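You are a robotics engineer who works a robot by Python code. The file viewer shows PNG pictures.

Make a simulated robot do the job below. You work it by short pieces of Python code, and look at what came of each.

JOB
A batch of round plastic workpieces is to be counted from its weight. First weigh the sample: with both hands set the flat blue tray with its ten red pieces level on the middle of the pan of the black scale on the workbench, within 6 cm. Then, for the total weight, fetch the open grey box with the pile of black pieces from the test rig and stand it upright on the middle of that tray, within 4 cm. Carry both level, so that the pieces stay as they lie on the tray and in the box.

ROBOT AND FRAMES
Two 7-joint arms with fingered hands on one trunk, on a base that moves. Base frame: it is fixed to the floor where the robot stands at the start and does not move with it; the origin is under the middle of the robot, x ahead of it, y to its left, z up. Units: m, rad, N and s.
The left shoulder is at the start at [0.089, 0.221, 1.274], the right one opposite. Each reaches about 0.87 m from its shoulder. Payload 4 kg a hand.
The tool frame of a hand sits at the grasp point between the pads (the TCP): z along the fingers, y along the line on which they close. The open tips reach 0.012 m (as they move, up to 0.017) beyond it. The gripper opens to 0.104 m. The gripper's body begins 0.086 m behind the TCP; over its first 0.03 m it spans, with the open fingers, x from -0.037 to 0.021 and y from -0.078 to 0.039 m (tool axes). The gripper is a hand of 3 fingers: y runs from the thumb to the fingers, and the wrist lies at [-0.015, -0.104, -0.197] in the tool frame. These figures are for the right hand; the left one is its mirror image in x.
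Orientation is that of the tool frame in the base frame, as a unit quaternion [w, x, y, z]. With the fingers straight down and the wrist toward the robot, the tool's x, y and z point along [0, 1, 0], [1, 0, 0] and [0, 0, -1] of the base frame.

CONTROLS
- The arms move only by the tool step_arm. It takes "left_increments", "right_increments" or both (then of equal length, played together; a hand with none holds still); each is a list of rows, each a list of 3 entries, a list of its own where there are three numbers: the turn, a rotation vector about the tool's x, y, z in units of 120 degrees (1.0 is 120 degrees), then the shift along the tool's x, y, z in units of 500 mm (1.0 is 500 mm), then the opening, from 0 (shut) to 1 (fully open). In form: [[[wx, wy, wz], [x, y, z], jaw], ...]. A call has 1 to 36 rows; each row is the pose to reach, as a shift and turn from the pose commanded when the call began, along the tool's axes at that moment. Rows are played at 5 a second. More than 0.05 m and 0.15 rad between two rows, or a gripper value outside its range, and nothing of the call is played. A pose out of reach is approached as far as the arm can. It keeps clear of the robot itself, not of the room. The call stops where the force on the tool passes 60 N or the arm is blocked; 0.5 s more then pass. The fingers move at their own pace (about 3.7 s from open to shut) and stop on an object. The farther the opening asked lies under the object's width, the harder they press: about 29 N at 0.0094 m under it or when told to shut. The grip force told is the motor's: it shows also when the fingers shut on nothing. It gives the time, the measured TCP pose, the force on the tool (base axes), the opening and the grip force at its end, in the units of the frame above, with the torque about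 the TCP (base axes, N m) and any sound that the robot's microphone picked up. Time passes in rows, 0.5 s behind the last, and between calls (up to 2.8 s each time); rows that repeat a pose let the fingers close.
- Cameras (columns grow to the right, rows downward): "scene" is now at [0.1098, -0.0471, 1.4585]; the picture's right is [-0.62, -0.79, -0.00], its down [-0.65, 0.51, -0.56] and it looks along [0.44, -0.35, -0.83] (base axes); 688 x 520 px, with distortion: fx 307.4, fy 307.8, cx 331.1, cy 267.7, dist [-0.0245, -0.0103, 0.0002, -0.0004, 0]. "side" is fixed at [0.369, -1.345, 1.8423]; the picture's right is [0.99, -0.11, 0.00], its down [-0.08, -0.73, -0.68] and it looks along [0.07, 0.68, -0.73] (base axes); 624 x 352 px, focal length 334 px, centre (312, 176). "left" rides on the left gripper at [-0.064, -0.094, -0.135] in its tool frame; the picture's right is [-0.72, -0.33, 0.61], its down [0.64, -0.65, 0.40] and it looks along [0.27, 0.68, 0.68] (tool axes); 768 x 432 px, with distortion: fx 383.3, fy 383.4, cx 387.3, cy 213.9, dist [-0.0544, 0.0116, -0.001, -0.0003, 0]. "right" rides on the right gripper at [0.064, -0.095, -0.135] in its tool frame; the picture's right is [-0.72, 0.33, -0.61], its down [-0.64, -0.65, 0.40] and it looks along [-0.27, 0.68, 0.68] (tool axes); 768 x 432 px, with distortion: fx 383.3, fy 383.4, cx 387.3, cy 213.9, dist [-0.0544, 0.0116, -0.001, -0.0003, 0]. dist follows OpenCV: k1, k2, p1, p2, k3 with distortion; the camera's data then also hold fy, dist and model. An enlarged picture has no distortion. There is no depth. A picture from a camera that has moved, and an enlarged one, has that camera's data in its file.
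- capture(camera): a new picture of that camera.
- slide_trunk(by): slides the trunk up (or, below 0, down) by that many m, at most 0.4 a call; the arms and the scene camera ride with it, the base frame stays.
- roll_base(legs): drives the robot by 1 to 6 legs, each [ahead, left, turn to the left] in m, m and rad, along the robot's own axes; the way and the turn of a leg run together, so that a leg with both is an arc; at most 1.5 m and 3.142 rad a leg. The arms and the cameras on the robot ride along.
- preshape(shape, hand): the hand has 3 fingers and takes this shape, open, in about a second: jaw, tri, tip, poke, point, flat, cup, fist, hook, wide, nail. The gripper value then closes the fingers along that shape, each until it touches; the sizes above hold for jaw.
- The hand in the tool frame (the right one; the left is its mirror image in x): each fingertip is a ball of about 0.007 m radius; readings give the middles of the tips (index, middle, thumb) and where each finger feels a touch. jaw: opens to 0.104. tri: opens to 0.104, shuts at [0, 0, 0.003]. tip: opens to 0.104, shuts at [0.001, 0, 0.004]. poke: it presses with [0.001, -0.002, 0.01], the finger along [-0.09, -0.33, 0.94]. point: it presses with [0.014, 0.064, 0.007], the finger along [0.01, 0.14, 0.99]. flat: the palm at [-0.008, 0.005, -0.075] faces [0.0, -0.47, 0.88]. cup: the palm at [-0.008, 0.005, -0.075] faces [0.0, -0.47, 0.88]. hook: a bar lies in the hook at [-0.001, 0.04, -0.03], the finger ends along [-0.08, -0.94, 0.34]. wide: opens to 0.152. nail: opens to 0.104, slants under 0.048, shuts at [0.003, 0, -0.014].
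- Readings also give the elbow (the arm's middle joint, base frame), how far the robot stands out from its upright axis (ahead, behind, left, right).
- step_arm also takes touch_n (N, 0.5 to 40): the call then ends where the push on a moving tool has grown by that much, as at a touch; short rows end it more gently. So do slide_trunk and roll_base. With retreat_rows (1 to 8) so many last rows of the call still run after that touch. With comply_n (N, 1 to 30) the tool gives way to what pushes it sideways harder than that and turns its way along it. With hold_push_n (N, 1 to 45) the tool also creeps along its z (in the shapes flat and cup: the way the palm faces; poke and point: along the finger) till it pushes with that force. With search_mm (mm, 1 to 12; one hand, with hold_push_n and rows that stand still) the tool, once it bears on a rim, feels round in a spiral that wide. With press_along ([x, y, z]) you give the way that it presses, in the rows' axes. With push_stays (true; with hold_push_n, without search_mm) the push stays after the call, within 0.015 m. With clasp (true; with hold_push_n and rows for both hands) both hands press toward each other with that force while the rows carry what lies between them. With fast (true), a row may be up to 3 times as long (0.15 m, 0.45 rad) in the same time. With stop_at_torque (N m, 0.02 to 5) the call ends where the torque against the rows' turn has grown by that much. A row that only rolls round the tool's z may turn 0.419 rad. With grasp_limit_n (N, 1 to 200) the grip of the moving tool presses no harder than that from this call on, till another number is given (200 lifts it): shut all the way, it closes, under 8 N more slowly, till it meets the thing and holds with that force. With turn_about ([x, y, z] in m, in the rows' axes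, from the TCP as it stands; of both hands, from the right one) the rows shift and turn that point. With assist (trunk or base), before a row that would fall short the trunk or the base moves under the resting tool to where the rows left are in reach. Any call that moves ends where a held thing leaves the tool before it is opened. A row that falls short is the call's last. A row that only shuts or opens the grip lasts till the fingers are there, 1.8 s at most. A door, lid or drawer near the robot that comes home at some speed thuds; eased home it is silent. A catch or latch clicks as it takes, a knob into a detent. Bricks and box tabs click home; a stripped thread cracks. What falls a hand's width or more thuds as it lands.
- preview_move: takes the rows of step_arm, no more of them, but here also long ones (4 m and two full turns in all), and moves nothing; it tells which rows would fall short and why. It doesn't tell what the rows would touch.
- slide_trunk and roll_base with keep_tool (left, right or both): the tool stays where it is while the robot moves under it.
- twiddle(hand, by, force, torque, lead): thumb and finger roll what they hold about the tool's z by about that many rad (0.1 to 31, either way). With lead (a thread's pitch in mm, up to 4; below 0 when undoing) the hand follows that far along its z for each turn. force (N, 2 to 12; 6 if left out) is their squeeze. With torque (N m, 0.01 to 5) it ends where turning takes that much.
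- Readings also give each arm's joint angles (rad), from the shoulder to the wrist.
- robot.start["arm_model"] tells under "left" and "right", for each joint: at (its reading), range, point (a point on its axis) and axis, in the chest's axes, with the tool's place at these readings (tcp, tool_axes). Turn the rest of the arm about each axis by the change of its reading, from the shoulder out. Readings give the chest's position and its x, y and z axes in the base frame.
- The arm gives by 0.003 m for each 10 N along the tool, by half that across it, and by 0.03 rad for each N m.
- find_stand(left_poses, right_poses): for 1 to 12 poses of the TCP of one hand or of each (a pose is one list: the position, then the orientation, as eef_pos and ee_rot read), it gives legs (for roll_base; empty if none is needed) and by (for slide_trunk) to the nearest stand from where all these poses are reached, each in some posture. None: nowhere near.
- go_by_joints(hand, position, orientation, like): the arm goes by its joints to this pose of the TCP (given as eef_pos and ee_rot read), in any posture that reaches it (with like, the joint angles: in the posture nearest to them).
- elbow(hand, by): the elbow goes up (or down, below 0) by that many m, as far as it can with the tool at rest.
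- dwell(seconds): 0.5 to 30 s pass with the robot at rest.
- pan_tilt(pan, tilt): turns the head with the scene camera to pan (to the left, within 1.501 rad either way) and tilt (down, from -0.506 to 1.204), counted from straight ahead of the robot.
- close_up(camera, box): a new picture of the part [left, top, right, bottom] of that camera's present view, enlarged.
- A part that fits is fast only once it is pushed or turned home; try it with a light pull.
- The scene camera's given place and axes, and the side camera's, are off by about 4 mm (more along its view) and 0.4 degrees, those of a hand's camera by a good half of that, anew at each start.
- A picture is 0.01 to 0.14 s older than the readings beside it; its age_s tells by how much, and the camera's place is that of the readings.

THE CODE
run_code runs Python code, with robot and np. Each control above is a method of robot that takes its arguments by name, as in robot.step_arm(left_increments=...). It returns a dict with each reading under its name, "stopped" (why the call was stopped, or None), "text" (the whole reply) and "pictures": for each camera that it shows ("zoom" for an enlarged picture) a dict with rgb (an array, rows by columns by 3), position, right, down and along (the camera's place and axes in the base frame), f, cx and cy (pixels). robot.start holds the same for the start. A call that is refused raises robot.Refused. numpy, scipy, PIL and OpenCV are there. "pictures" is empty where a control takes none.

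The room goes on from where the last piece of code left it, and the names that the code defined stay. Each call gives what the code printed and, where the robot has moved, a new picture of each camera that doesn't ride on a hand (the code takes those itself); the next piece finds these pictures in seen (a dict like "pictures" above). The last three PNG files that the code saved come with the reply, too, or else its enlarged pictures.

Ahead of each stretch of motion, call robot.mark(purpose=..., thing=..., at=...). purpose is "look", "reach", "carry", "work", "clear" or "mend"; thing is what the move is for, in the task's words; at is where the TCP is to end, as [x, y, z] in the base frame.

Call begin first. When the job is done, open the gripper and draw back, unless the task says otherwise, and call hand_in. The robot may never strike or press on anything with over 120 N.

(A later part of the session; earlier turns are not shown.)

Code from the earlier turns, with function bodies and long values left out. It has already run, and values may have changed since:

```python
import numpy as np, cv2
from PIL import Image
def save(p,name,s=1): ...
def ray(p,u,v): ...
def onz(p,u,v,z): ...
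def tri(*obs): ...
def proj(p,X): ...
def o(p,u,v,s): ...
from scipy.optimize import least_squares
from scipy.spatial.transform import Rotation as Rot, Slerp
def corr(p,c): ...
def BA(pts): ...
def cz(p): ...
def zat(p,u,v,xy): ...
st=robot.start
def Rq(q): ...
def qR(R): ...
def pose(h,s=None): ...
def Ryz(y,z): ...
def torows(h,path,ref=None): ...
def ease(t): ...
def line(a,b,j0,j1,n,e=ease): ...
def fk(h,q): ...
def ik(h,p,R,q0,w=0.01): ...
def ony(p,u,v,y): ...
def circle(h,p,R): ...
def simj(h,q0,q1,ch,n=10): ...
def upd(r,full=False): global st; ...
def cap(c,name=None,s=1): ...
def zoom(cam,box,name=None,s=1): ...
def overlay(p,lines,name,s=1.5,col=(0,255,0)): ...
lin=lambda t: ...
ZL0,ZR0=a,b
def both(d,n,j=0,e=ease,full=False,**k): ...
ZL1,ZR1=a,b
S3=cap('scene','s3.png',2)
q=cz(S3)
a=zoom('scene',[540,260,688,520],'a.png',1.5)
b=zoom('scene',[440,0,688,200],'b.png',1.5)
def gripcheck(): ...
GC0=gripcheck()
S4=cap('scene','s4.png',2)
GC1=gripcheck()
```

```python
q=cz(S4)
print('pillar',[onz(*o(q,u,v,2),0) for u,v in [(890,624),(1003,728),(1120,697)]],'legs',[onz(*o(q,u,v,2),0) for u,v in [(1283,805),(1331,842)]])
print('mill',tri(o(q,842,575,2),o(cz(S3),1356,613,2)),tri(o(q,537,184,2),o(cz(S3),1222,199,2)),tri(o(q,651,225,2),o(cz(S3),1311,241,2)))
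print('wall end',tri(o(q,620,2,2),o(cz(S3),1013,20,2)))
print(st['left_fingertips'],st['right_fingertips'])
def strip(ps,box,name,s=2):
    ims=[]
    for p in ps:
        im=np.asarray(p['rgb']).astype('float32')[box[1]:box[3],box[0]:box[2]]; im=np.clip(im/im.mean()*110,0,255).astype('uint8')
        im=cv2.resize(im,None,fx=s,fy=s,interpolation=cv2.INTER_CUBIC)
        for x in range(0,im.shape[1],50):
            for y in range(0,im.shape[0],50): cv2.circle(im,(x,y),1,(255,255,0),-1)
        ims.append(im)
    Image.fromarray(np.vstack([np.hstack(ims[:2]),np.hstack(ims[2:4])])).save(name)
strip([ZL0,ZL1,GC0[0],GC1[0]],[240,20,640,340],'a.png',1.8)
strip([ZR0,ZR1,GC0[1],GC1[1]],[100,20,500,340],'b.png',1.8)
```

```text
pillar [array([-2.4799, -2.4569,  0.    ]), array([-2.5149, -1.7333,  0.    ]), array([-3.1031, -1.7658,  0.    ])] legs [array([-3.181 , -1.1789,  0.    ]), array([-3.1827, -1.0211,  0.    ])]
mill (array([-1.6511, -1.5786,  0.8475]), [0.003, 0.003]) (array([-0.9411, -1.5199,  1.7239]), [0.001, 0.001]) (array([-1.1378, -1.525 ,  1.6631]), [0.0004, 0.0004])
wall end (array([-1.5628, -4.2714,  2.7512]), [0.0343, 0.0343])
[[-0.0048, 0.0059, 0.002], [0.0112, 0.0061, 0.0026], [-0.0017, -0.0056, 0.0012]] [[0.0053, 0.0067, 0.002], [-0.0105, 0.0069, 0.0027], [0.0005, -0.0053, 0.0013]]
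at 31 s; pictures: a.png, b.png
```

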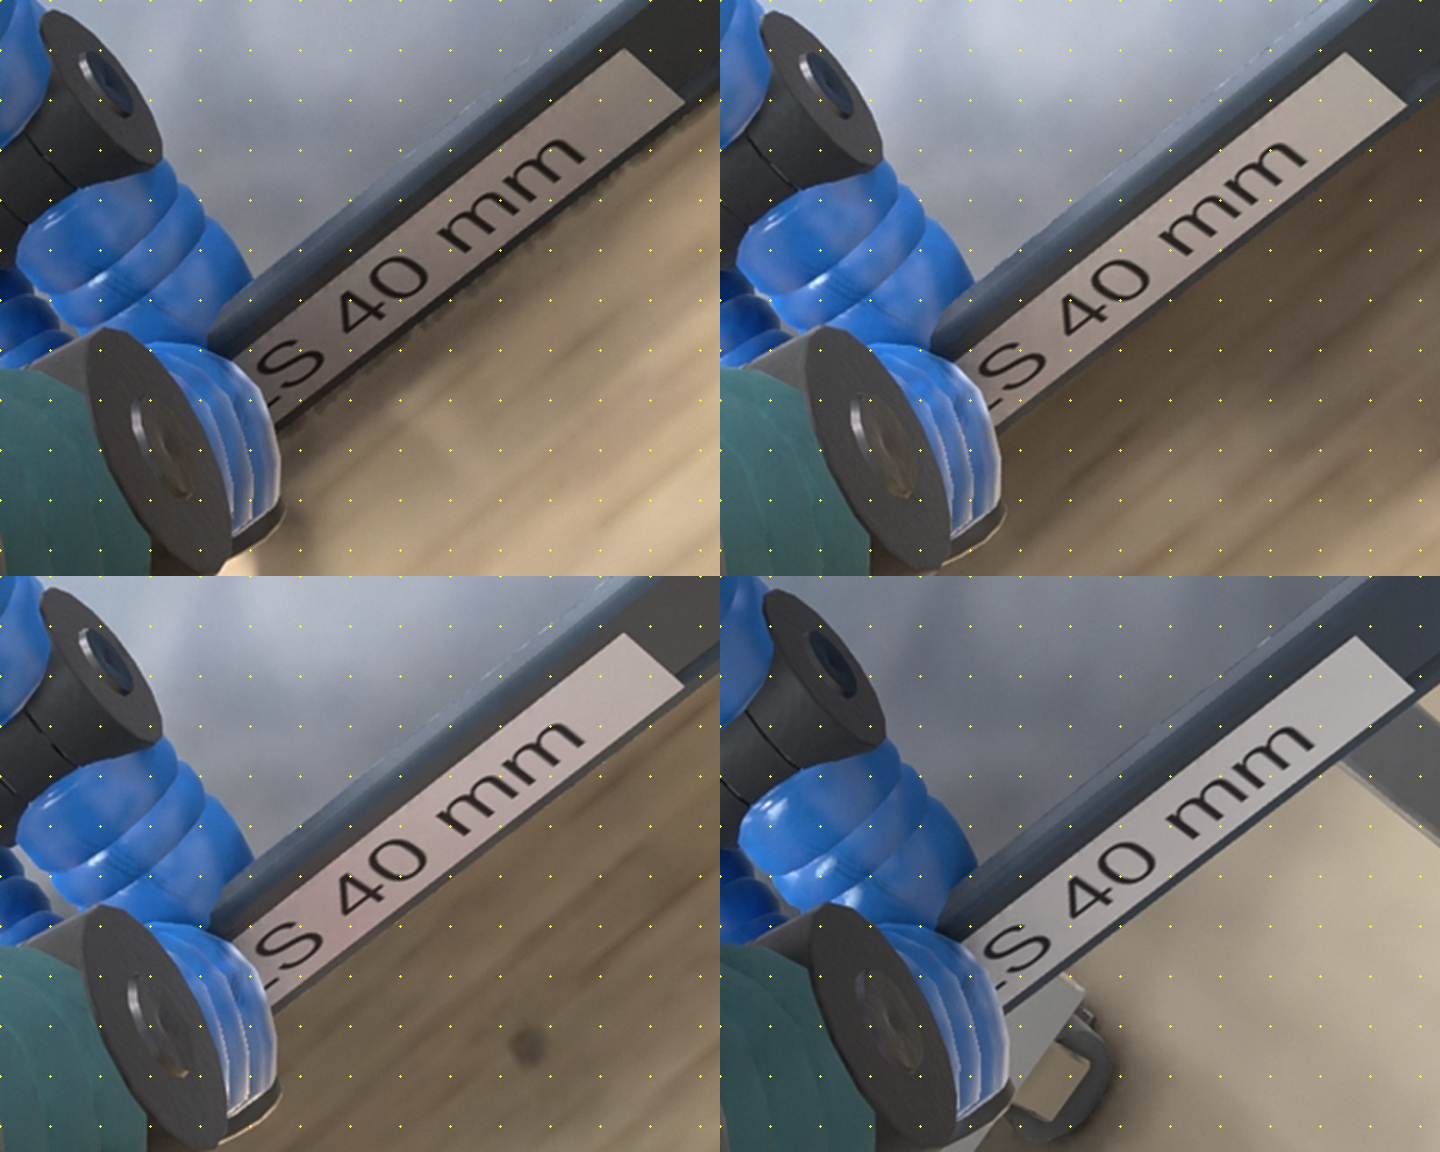

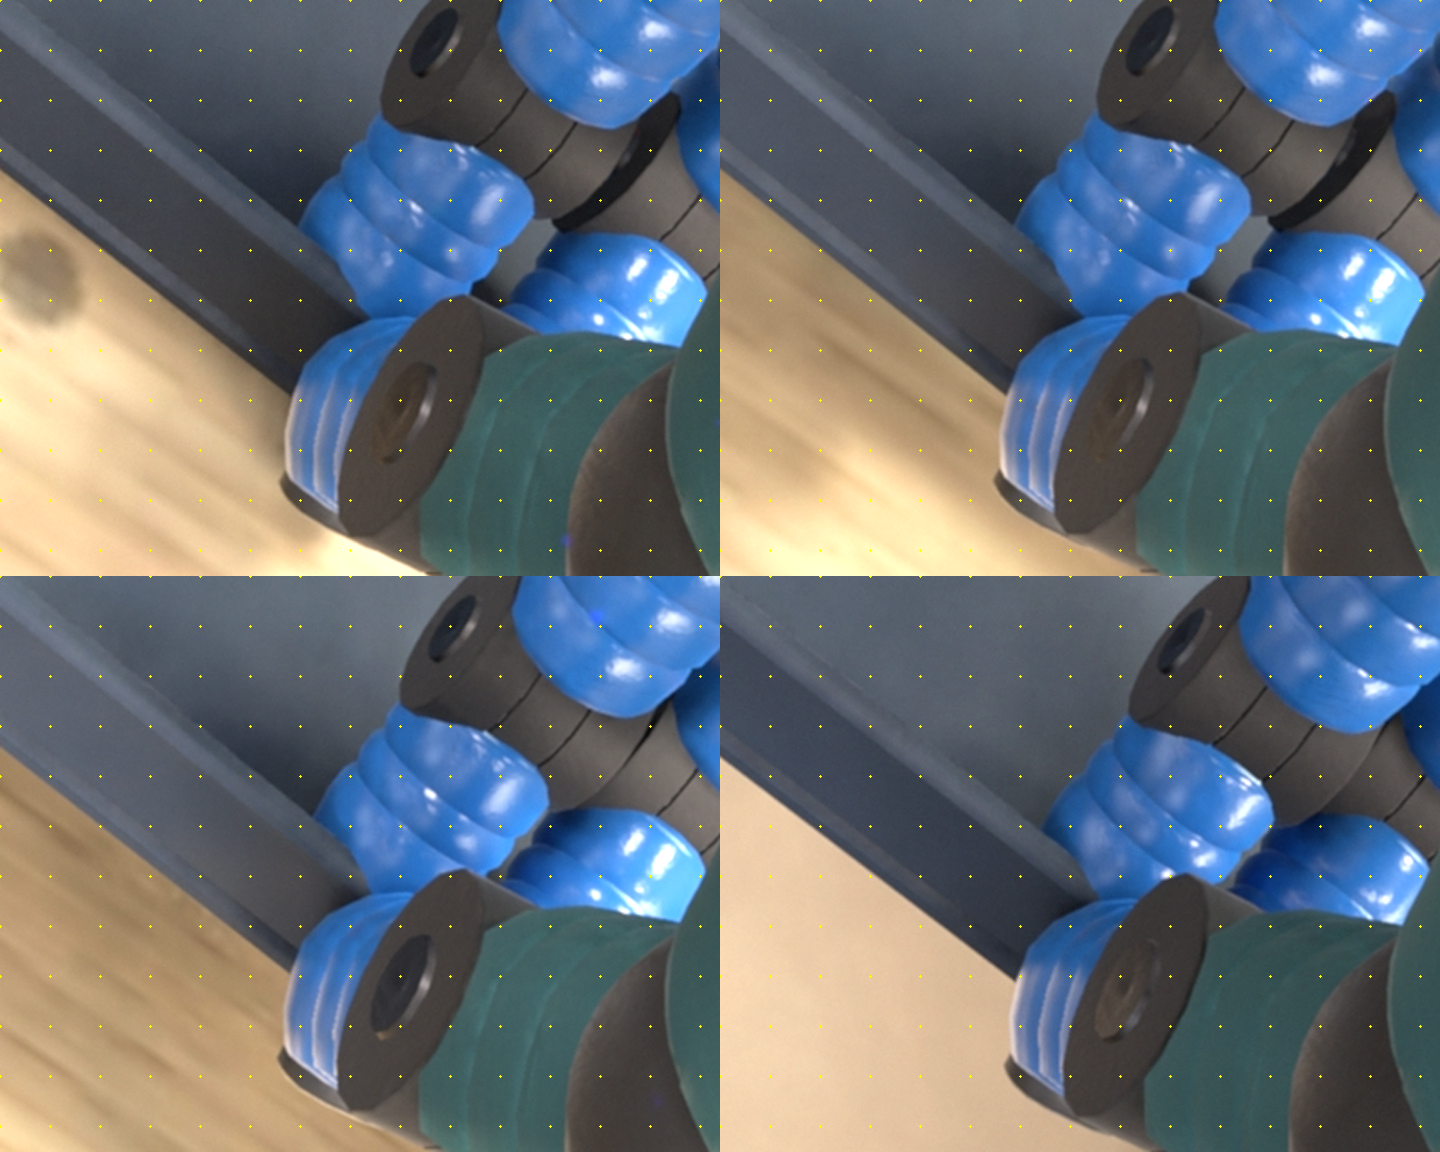

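```python
c=zoom('side',[25,120,165,200],'c.png',2)
def traypose():
    pl,Rl=pose('left');pr,Rr=pose('right'); y=pl-pr; y/=np.linalg.norm(y); x=np.cross(y,[0,0,1]); x/=np.linalg.norm(x)
    return (pl+pr)/2+[0,0,-0.001], np.stack([x,y,np.cross(x,y)],1)
def traylines(pitch=0):
    c_,R=traypose(); R=R@Rot.from_rotvec([0,pitch,0]).as_matrix(); ls=[]
    for dz in (0,-0.013):
        K_=[c_+R@np.array([sx*0.203,sy*0.105,dz]) for sx,sy in [(1,1),(1,-1),(-1,-1),(-1,1)]]
        ls+=[(K_[i],K_[(i+1)%4]) for i in range(4)]
    for sx in (1,-1):
        for px,py in [(0.17,0.06),(0.17,0),(0.17,-0.06),(0.136,0.03),(0.136,-0.03)]:
            K_=[c_+R@np.array([sx*px+0.02*np.cos(t),py+0.02*np.sin(t),0.0125]) for t in np.linspace(0,2*np.pi,25)]
            ls+=[(k,k) for k in K_]
    return ls
overlay(c,traylines(),'c.png',2); overlay(GC1[2],traylines(),'a.png');overlay(GC1[3],traylines(),'b.png')
```

```text
at 31 s; pictures: c.png, a.png, b.png
```

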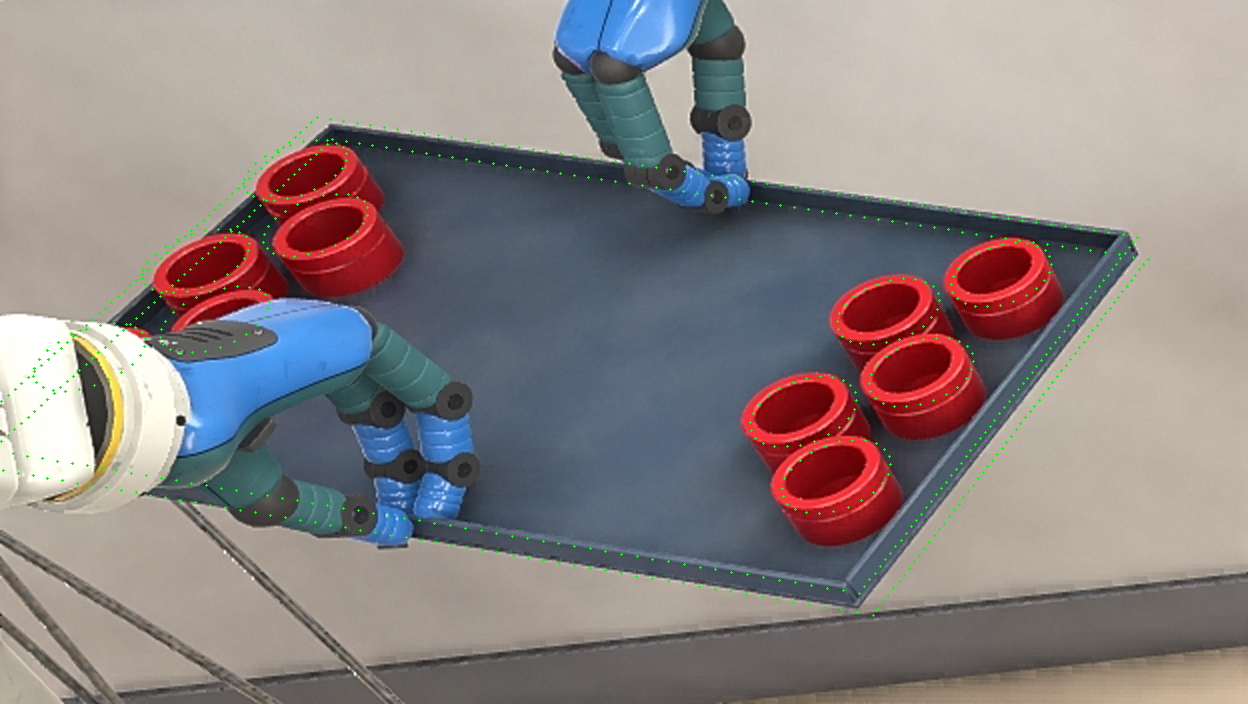

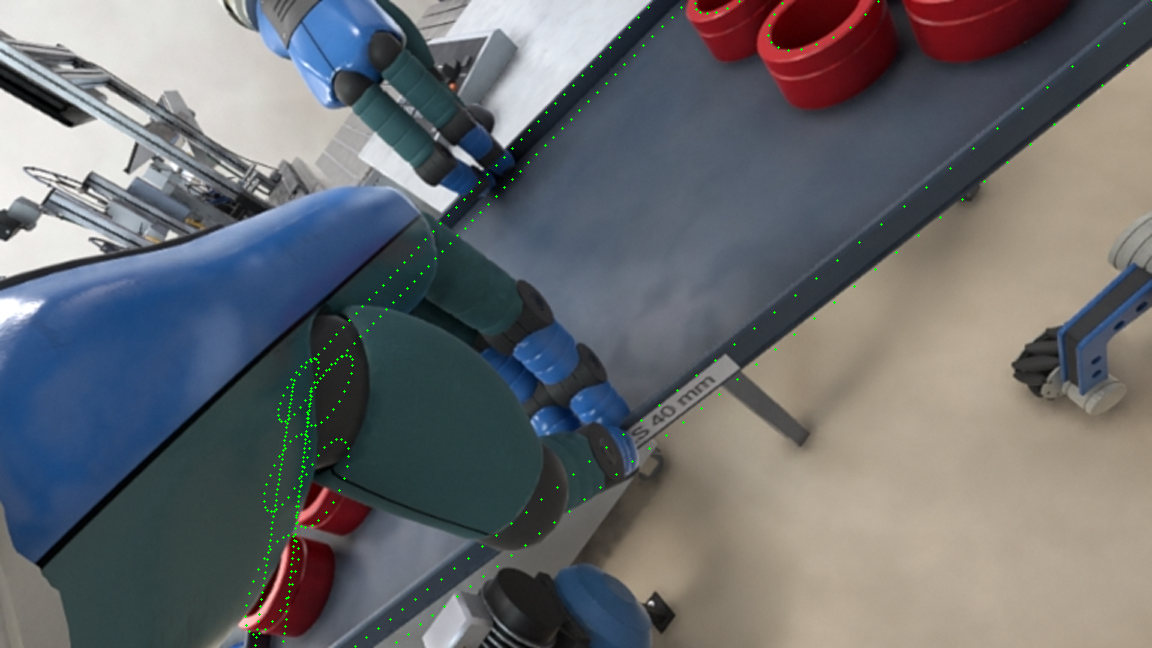

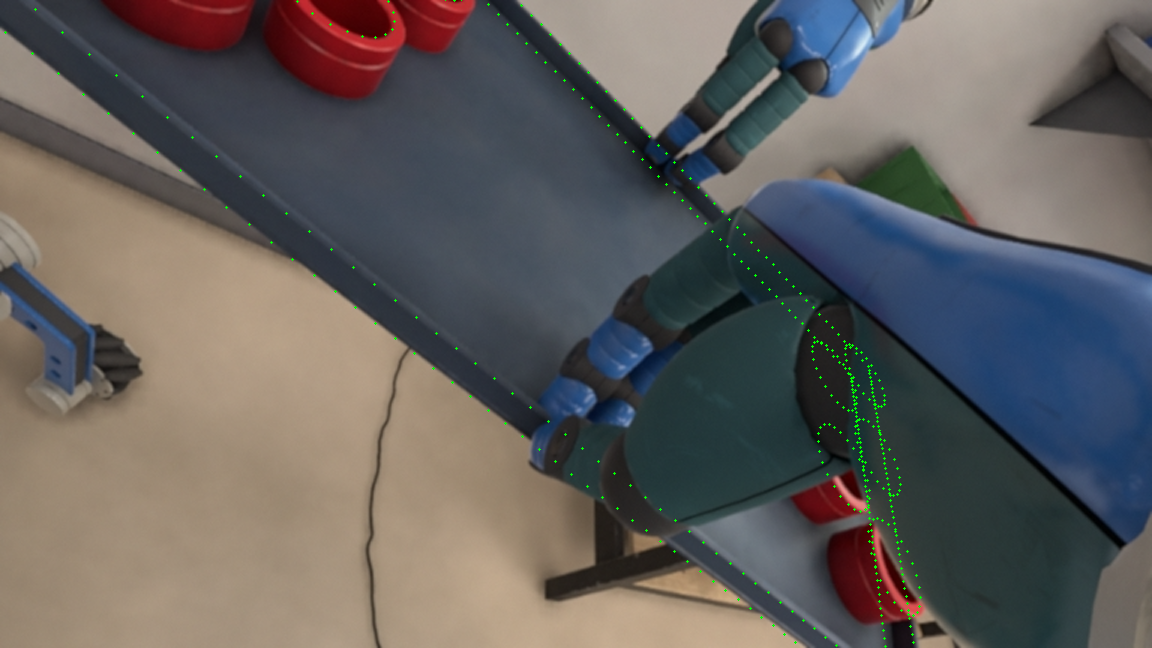

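```python
def chest(): return np.array(st['chest position']),Rot.from_matrix(np.array(st['chest axes']).T)
for h in ('left','right'):
    q0=np.array(st[h+'_joint angles']); p,R,P=fk(h,q0); e0=P[3]; print(h,q0,e0)
    for q2 in (0.35,0.25,0.2,0.15,0.1,0.0):
        def r_(q):
            a,b,_=fk(h,q); return np.r_[(a-p),0.3*Rot.from_matrix(b@R.T).as_rotvec(),q[1]-q2]
        qq=least_squares(r_,q0).x; print('  ',qq.round(2),fk(h,qq)[2][3],round(fk(h,qq)[2][3][2]-e0[2],4))
robot.mark(purpose='look',thing='floor behind the robot',at=st['left_eef_pos'])
r=upd(robot.pan_tilt(pan=-1.5,tilt=0.92))
S5=cap('scene','s5.png',2)
GC2=gripcheck()
strip([ZL0,GC0[0],GC1[0],GC2[0]],[240,20,640,340],'a.png',1.8)
```

```text
left [ 0.613  0.494 -0.459  1.271  1.386 -1.356 -1.215] [ 0.2839  0.3442 -0.2137]
   [ 0.56  0.35 -0.24  1.27  1.18 -1.5  -1.26] [ 0.2744  0.3096 -0.2371] -0.0233
   [ 0.55  0.25 -0.11  1.27  1.05 -1.59 -1.3 ] [ 0.2702  0.2837 -0.2477] -0.034
   [ 0.54  0.2  -0.04  1.27  0.98 -1.64 -1.33] [ 0.2688  0.2703 -0.2514] -0.0377
   [ 0.54  0.15  0.03  1.27  0.91 -1.68 -1.36] [ 0.2679  0.2566 -0.2541] -0.0404
   [ 0.55  0.1   0.1   1.27  0.83 -1.72 -1.39] [ 0.2674  0.2427 -0.2557] -0.042
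   [ 0.56 -0.    0.24  1.27  0.68 -1.79 -1.47] [ 0.2678  0.2144 -0.2557] -0.0419
right [ 0.613  0.483 -0.466  1.281  1.368 -1.34  -1.19 ] [ 0.2841 -0.3371 -0.214 ]
   [ 0.56  0.35 -0.27  1.28  1.18 -1.48 -1.23] [ 0.2746 -0.3052 -0.2359] -0.0219
   [ 0.55  0.25 -0.13  1.28  1.05 -1.57 -1.28] [ 0.2698 -0.2794 -0.247 ] -0.033
   [ 0.54  0.2  -0.06  1.28  0.98 -1.61 -1.3 ] [ 0.2681 -0.266  -0.251 ] -0.037
   [ 0.54  0.15  0.    1.28  0.91 -1.65 -1.33] [ 0.2669 -0.2524 -0.2539] -0.0399
   [ 0.54  0.1   0.07  1.28  0.84 -1.69 -1.36] [ 0.2661 -0.2386 -0.2557] -0.0417
   [ 0.56 -0.    0.21  1.28  0.69 -1.76 -1.44] [ 0.2659 -0.2104 -0.2562] -0.0422
t 32.7 stopped: None base [-0.9151, -0.2127, -0.298] out [0.639, 0.327, 0.421, 0.418] chest [-0.9095, -0.2151, 1.3895]
  left [-0.3339, -0.2818, 0.9866] [0.048, 0.987, -0.152, -0.01] F [-0.1, 1.9, -3.1] T [-0.01, -0.02, -0.03] gap 0.0054 28.7 elbow [-0.5404, 0.0305, 1.1759]
  right [-0.3941, -0.4801, 0.9857] [0.007, 0.153, 0.987, 0.048] F [0.3, -1.2, -1.8] T [0.04, -0.01, -0.02] gap 0.0052 29.0 elbow [-0.7411, -0.6231, 1.1751]
  * left_touch: [[-0.0048, 0.0012, 0.0021], [0.0106, 0.0008, 0.0009], [-0.0008, -0.0009, 0.0005]]
  * right_touch: [[0.0056, 0.0024, 0.0035], [-0.0111, 0.0033, 0.0015], [-0.0001, 0.0001, 0.0023]]
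at 33 s; pictures: scene, side, s5.png, grip.png, a.png
```

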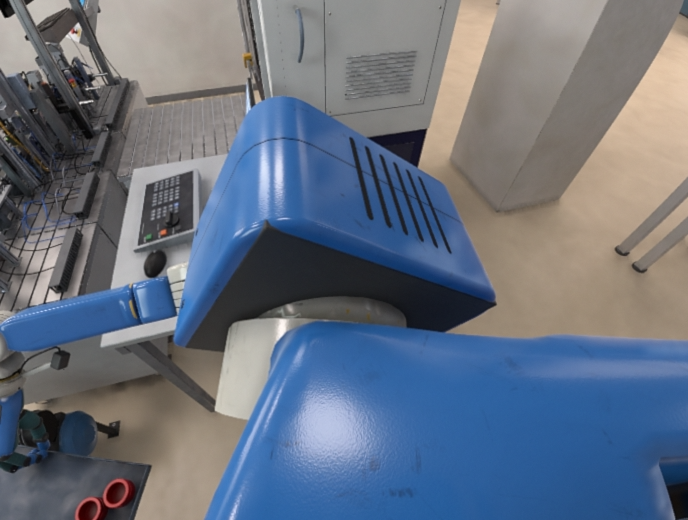

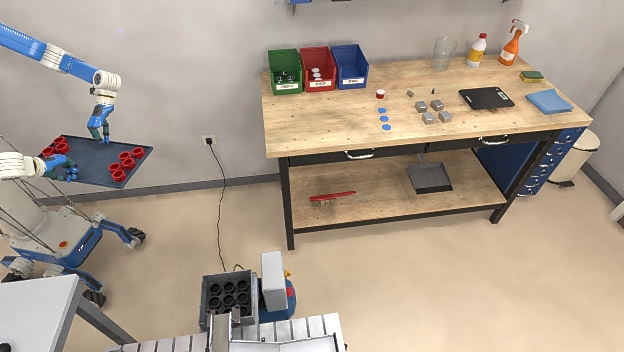

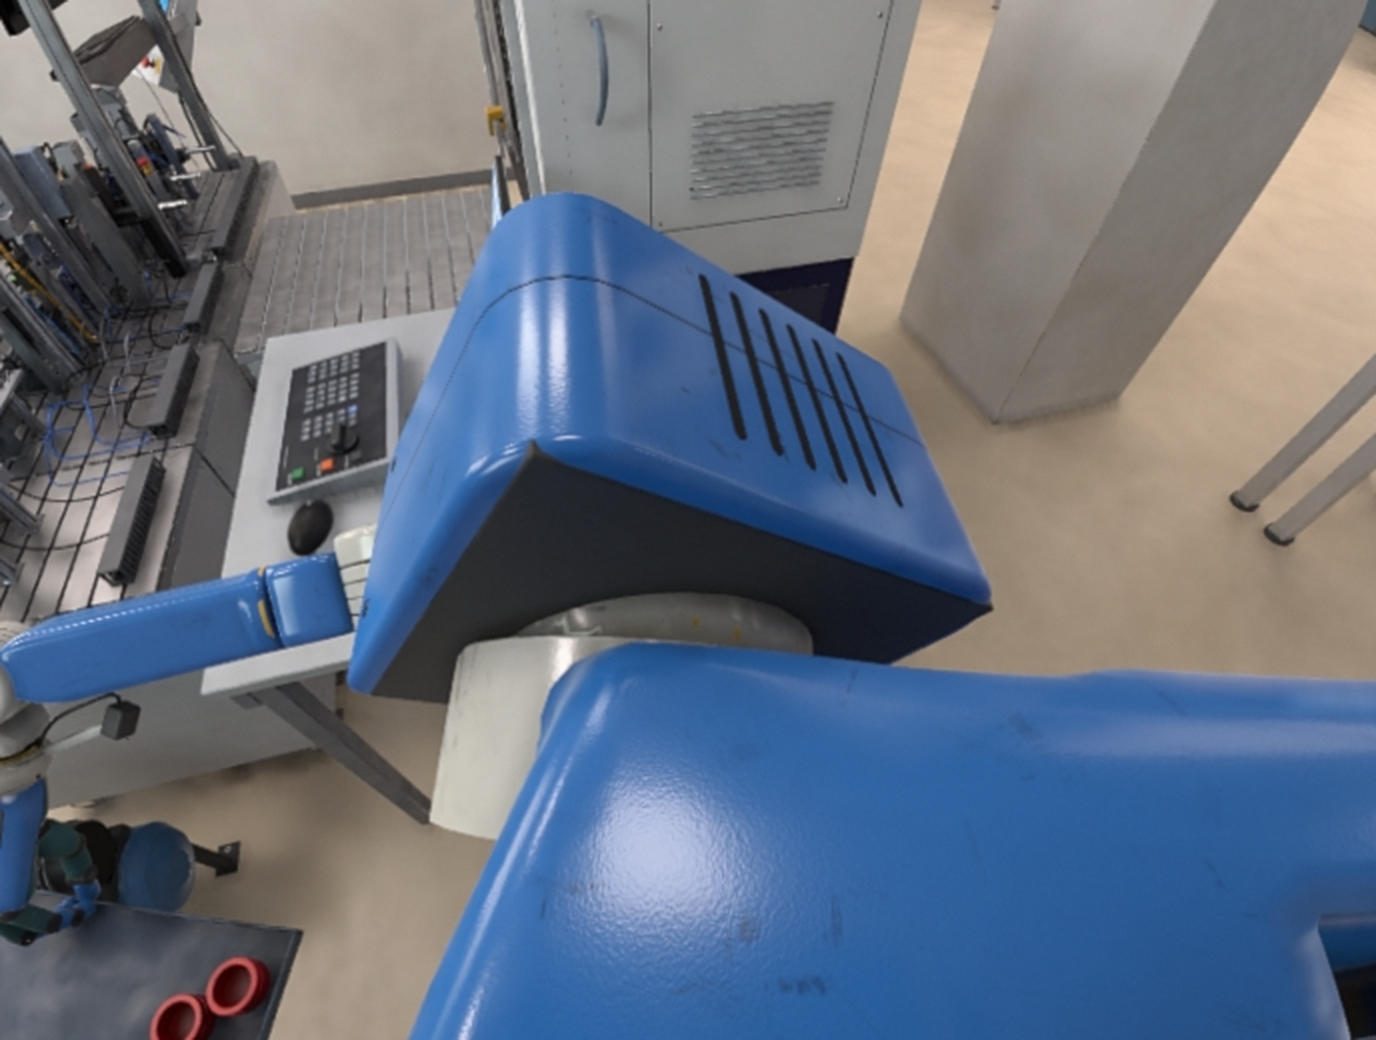

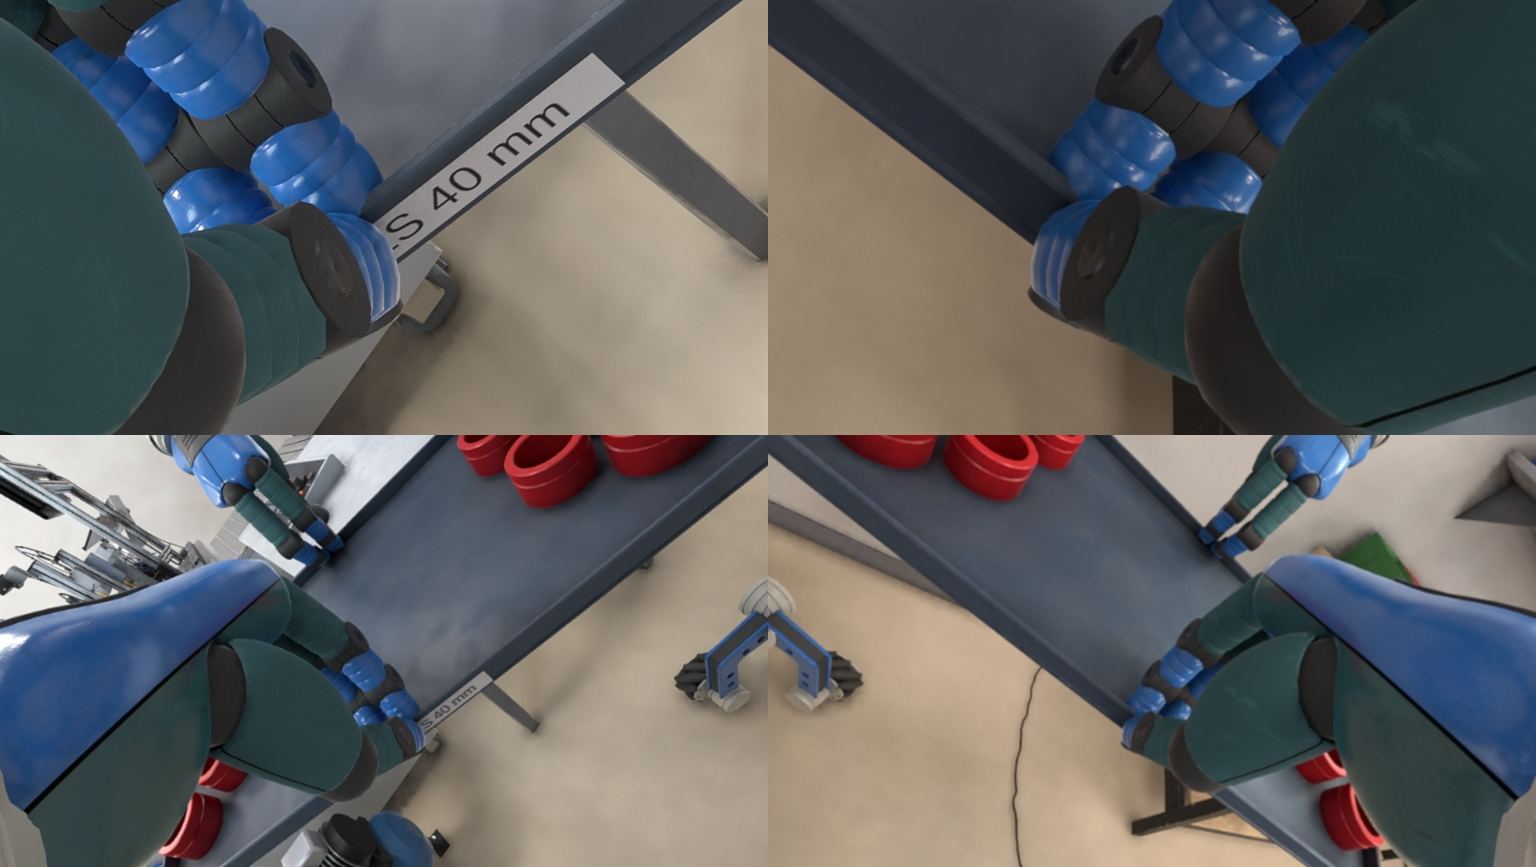

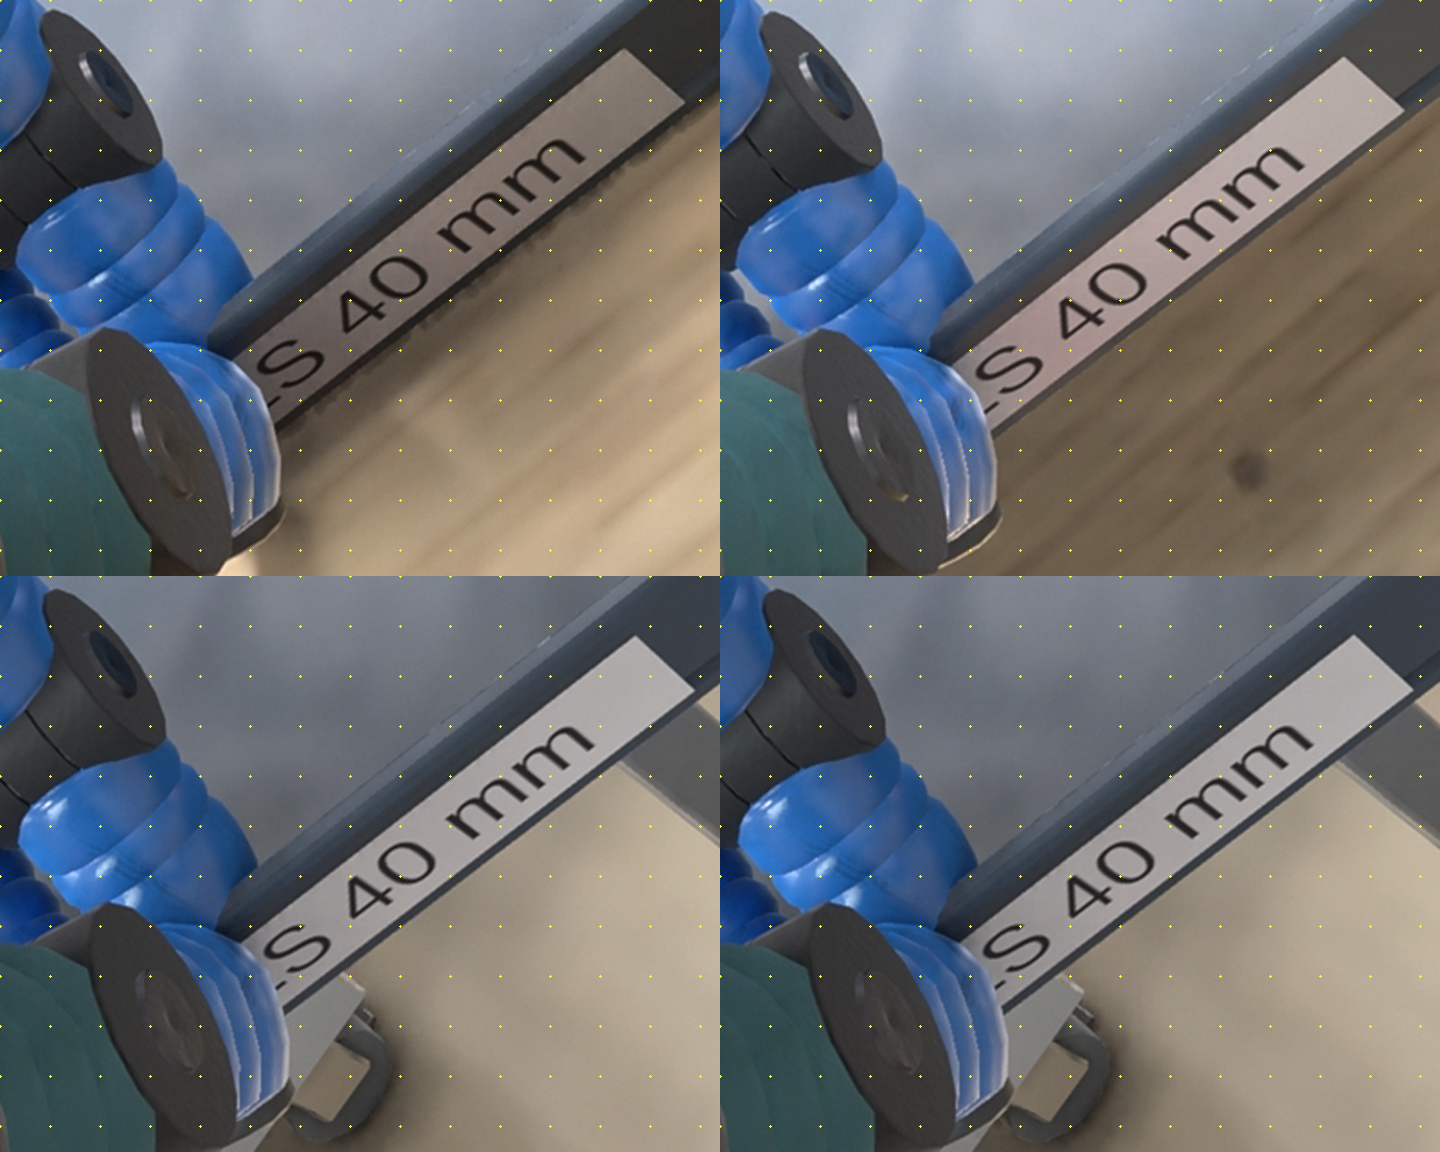

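```python
def R2(a): return np.array([[np.cos(a),-np.sin(a)],[np.sin(a),np.cos(a)]])
def leg(a,b):
    th=b[2]-a[2]; d=R2(-a[2]-th/2)@(np.array(b[:2])-a[:2])/np.sinc(th/2/np.pi); return [float(d[0]),float(d[1]),float(th)]
def run(a,l,s=1):
    th=l[2]*s; d=R2(a[2]+th/2)@np.array(l[:2])*s*np.sinc(th/2/np.pi); return np.array([a[0]+d[0],a[1]+d[1],a[2]+th])
def legs(ws,a=None):
    a=np.array(st['robot x, y, heading']) if a is None else a; out=[]
    for w in ws: out.append(leg(a,np.array(w))); a=np.array(w)
    return out
OBS=[[(-0.36,-0.75),(-1.085,-0.79),(-1.05,-1.6),(-0.31,-1.6)],[(-0.76,-0.93),(-0.92,-0.93),(-0.92,-1.45),(-0.76,-1.45)],[(-0.9,-1.52),(-1.655,-1.55),(-1.62,-2.4),(-0.86,-2.4)],
[(-2.48,-2.46),(-2.515,-1.73),(-3.1,-1.76),(-3.07,-2.48)],[(-1.8,0.25),(2.65,0.43),(2.85,-4.15),(-1.57,-4.3),(2.85,-4.15),(2.65,0.43)],[(0.28,-0.317),(1.78,-0.25),(1.76,0.39),(0.25,0.33)],
[(0.49,-0.955),(-0.21,-0.98),(-0.125,-2.77),(0.575,-2.72)],[(0.36,-0.53),(-0.05,-0.53),(-0.05,-0.96),(0.36,-0.96)],[(-3.15,-1.2),(-3.15,0.2),(-3.8,0.2),(-3.8,-1.2)]]
def plot(ls,name='map.png',w=0.42,a=None,extra=(),sc=170,org=(3.9,0.6),tray=True):
    im=np.full((900,1200,3),255,np.uint8); T=lambda P:np.array([[(x+org[0])*sc,(org[1]-y)*sc] for x,y in P]).round().astype(np.int32)
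    for ob in list(OBS)+list(extra): cv2.polylines(im,[T(ob)],True,(0,0,0),2)
    a=np.array(st['robot x, y, heading']) if a is None else a
    base=np.array([(.31,.24),(.31,-.24),(-.327,-.24),(-.327,.24)]); up=np.array([(-.25,.2),(0,.33),(.3,w),(.62,.29),(.78,.11),(.78,-.11),(.62,-.29),(.3,-w),(0,-.33),(-.25,-.2)])
    for l in ls:
        for s in np.linspace(0,1,7):
            b=run(a,l,s); cv2.polylines(im,[T(base@R2(b[2]).T+b[:2])],True,(255,0,0),1)
            if tray: cv2.polylines(im,[T(up@R2(b[2]).T+b[:2])],True,(0,100,255),1)
        a=b
    Image.fromarray(im).save(name)
H0=-np.pi/2+0.043
ls=legs([(-2.12,-0.66,H0)]); print(ls); plot(ls)
print([onz(*o(cz(S5),u,v,2),0) for u,v in [(1376,680),(1000,675),(1376,560)]])
```

```text
[[-0.4080342306228263, -1.3077842053833542, -1.2297963267948966]]
[array([-3.072 , -0.5079,  0.    ]), array([-1.9651, -0.808 ,  0.    ]), array([-3.4771, -0.8553,  0.    ])]
at 33 s; pictures: map.png
```

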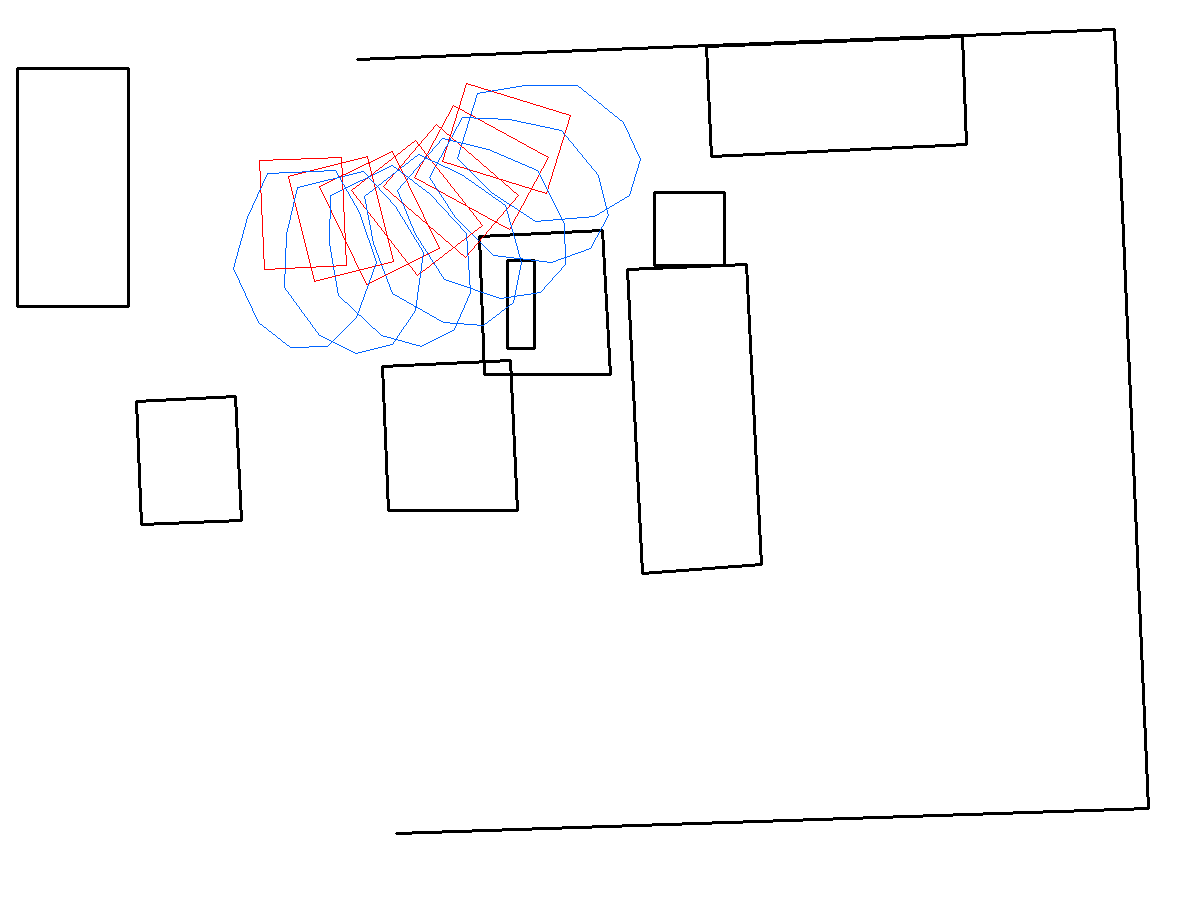

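```python
ls=legs([(-1.58,-0.33,-0.42),(-2.125,-0.62,H0)]); print(ls); plot(ls)
```

```text
[[-0.581660407088683, -0.343639781475928, -0.122], [-0.07000443372053952, -0.6463083525350788, -1.1077963267948967]]
at 33 s; pictures: map.png
```

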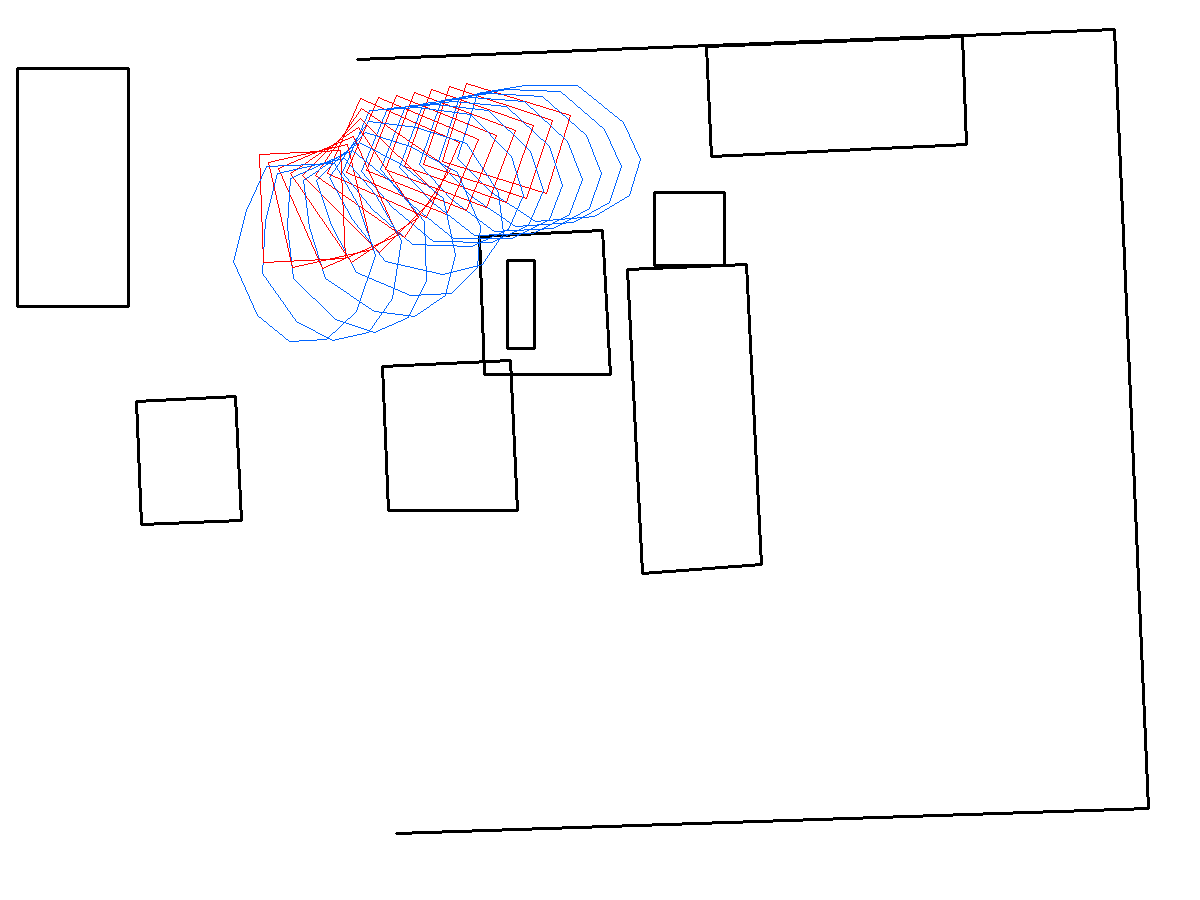

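```python
robot.mark(purpose='carry',thing='flat blue tray',at=[-2.0,-1.19,0.99])
r=upd(robot.roll_base(legs=ls))
if not r['stopped']:
    robot.mark(purpose='look',thing='passage behind the mill',at=st['left_eef_pos'])
    r=upd(robot.pan_tilt(pan=0.0,tilt=0.7))
S6=cap('scene','s6.png',2)
GC3=gripcheck()
strip([ZL0,GC0[0],GC2[0],GC3[0]],[240,20,640,340],'a.png',1.8)
```

```text
t 39.9 stopped: None base [-2.1252, -0.6228, -1.528] out [0.639, 0.347, 0.424, 0.415] chest [-2.1207, -0.6244, 1.3896]
  left [-1.9896, -1.1909, 0.9863] [0.035, 0.72, -0.692, -0.038] F [0.2, 0.2, -2.4] T [0.0, 0.0, -0.02] gap 0.0059 29.0 elbow [-1.7719, -0.8892, 1.1761]
  right [-2.1974, -1.1989, 0.9875] [0.032, 0.696, 0.717, 0.035] F [-1.4, 0.7, -1.7] T [-0.01, 0.0, 0.0] gap 0.0051 29.4 elbow [-2.4501, -0.9206, 1.1749]
  * left_touch: [[-0.0047, 0.0016, 0.0015], [0.0103, 0.0016, 0.001], [-0.0008, -0.0012, 0.0016]]
  * right_touch: [[0.005, 0.0018, 0.0021], [-0.0112, 0.0025, 0.002], [-0.0003, 0.0004, 0.0021]]
  * cut short: leg 2
t 41.9 stopped: None base [-2.1254, -0.6228, -1.528] out [0.639, 0.347, 0.422, 0.417] chest [-2.1228, -0.6235, 1.3907]
  left [-1.9924, -1.1891, 0.9877] [0.034, 0.719, -0.693, -0.036] F [0.5, 0.6, -2.8] T [0.0, -0.03, -0.05] gap 0.0059 28.7 elbow [-1.7719, -0.8892, 1.1761]
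  right [-2.2, -1.1986, 0.987] [0.034, 0.695, 0.717, 0.036] F [0.4, 0.1, -2.2] T [0.0, 0.01, 0.0] gap 0.0051 28.5 elbow [-2.451, -0.9216, 1.1748]
  * left_touch: [[-0.0056, 0.0019, 0.0014], [0.0099, 0.0018, 0.001], [-0.0013, -0.0009, 0.0015]]
  * right_touch: [[0.005, 0.0031, 0.002], [-0.0119, 0.0033, 0.0018], [0.0002, 0.0001, 0.0024]]
at 42 s; pictures: scene, side, s6.png, grip.png, a.png
```

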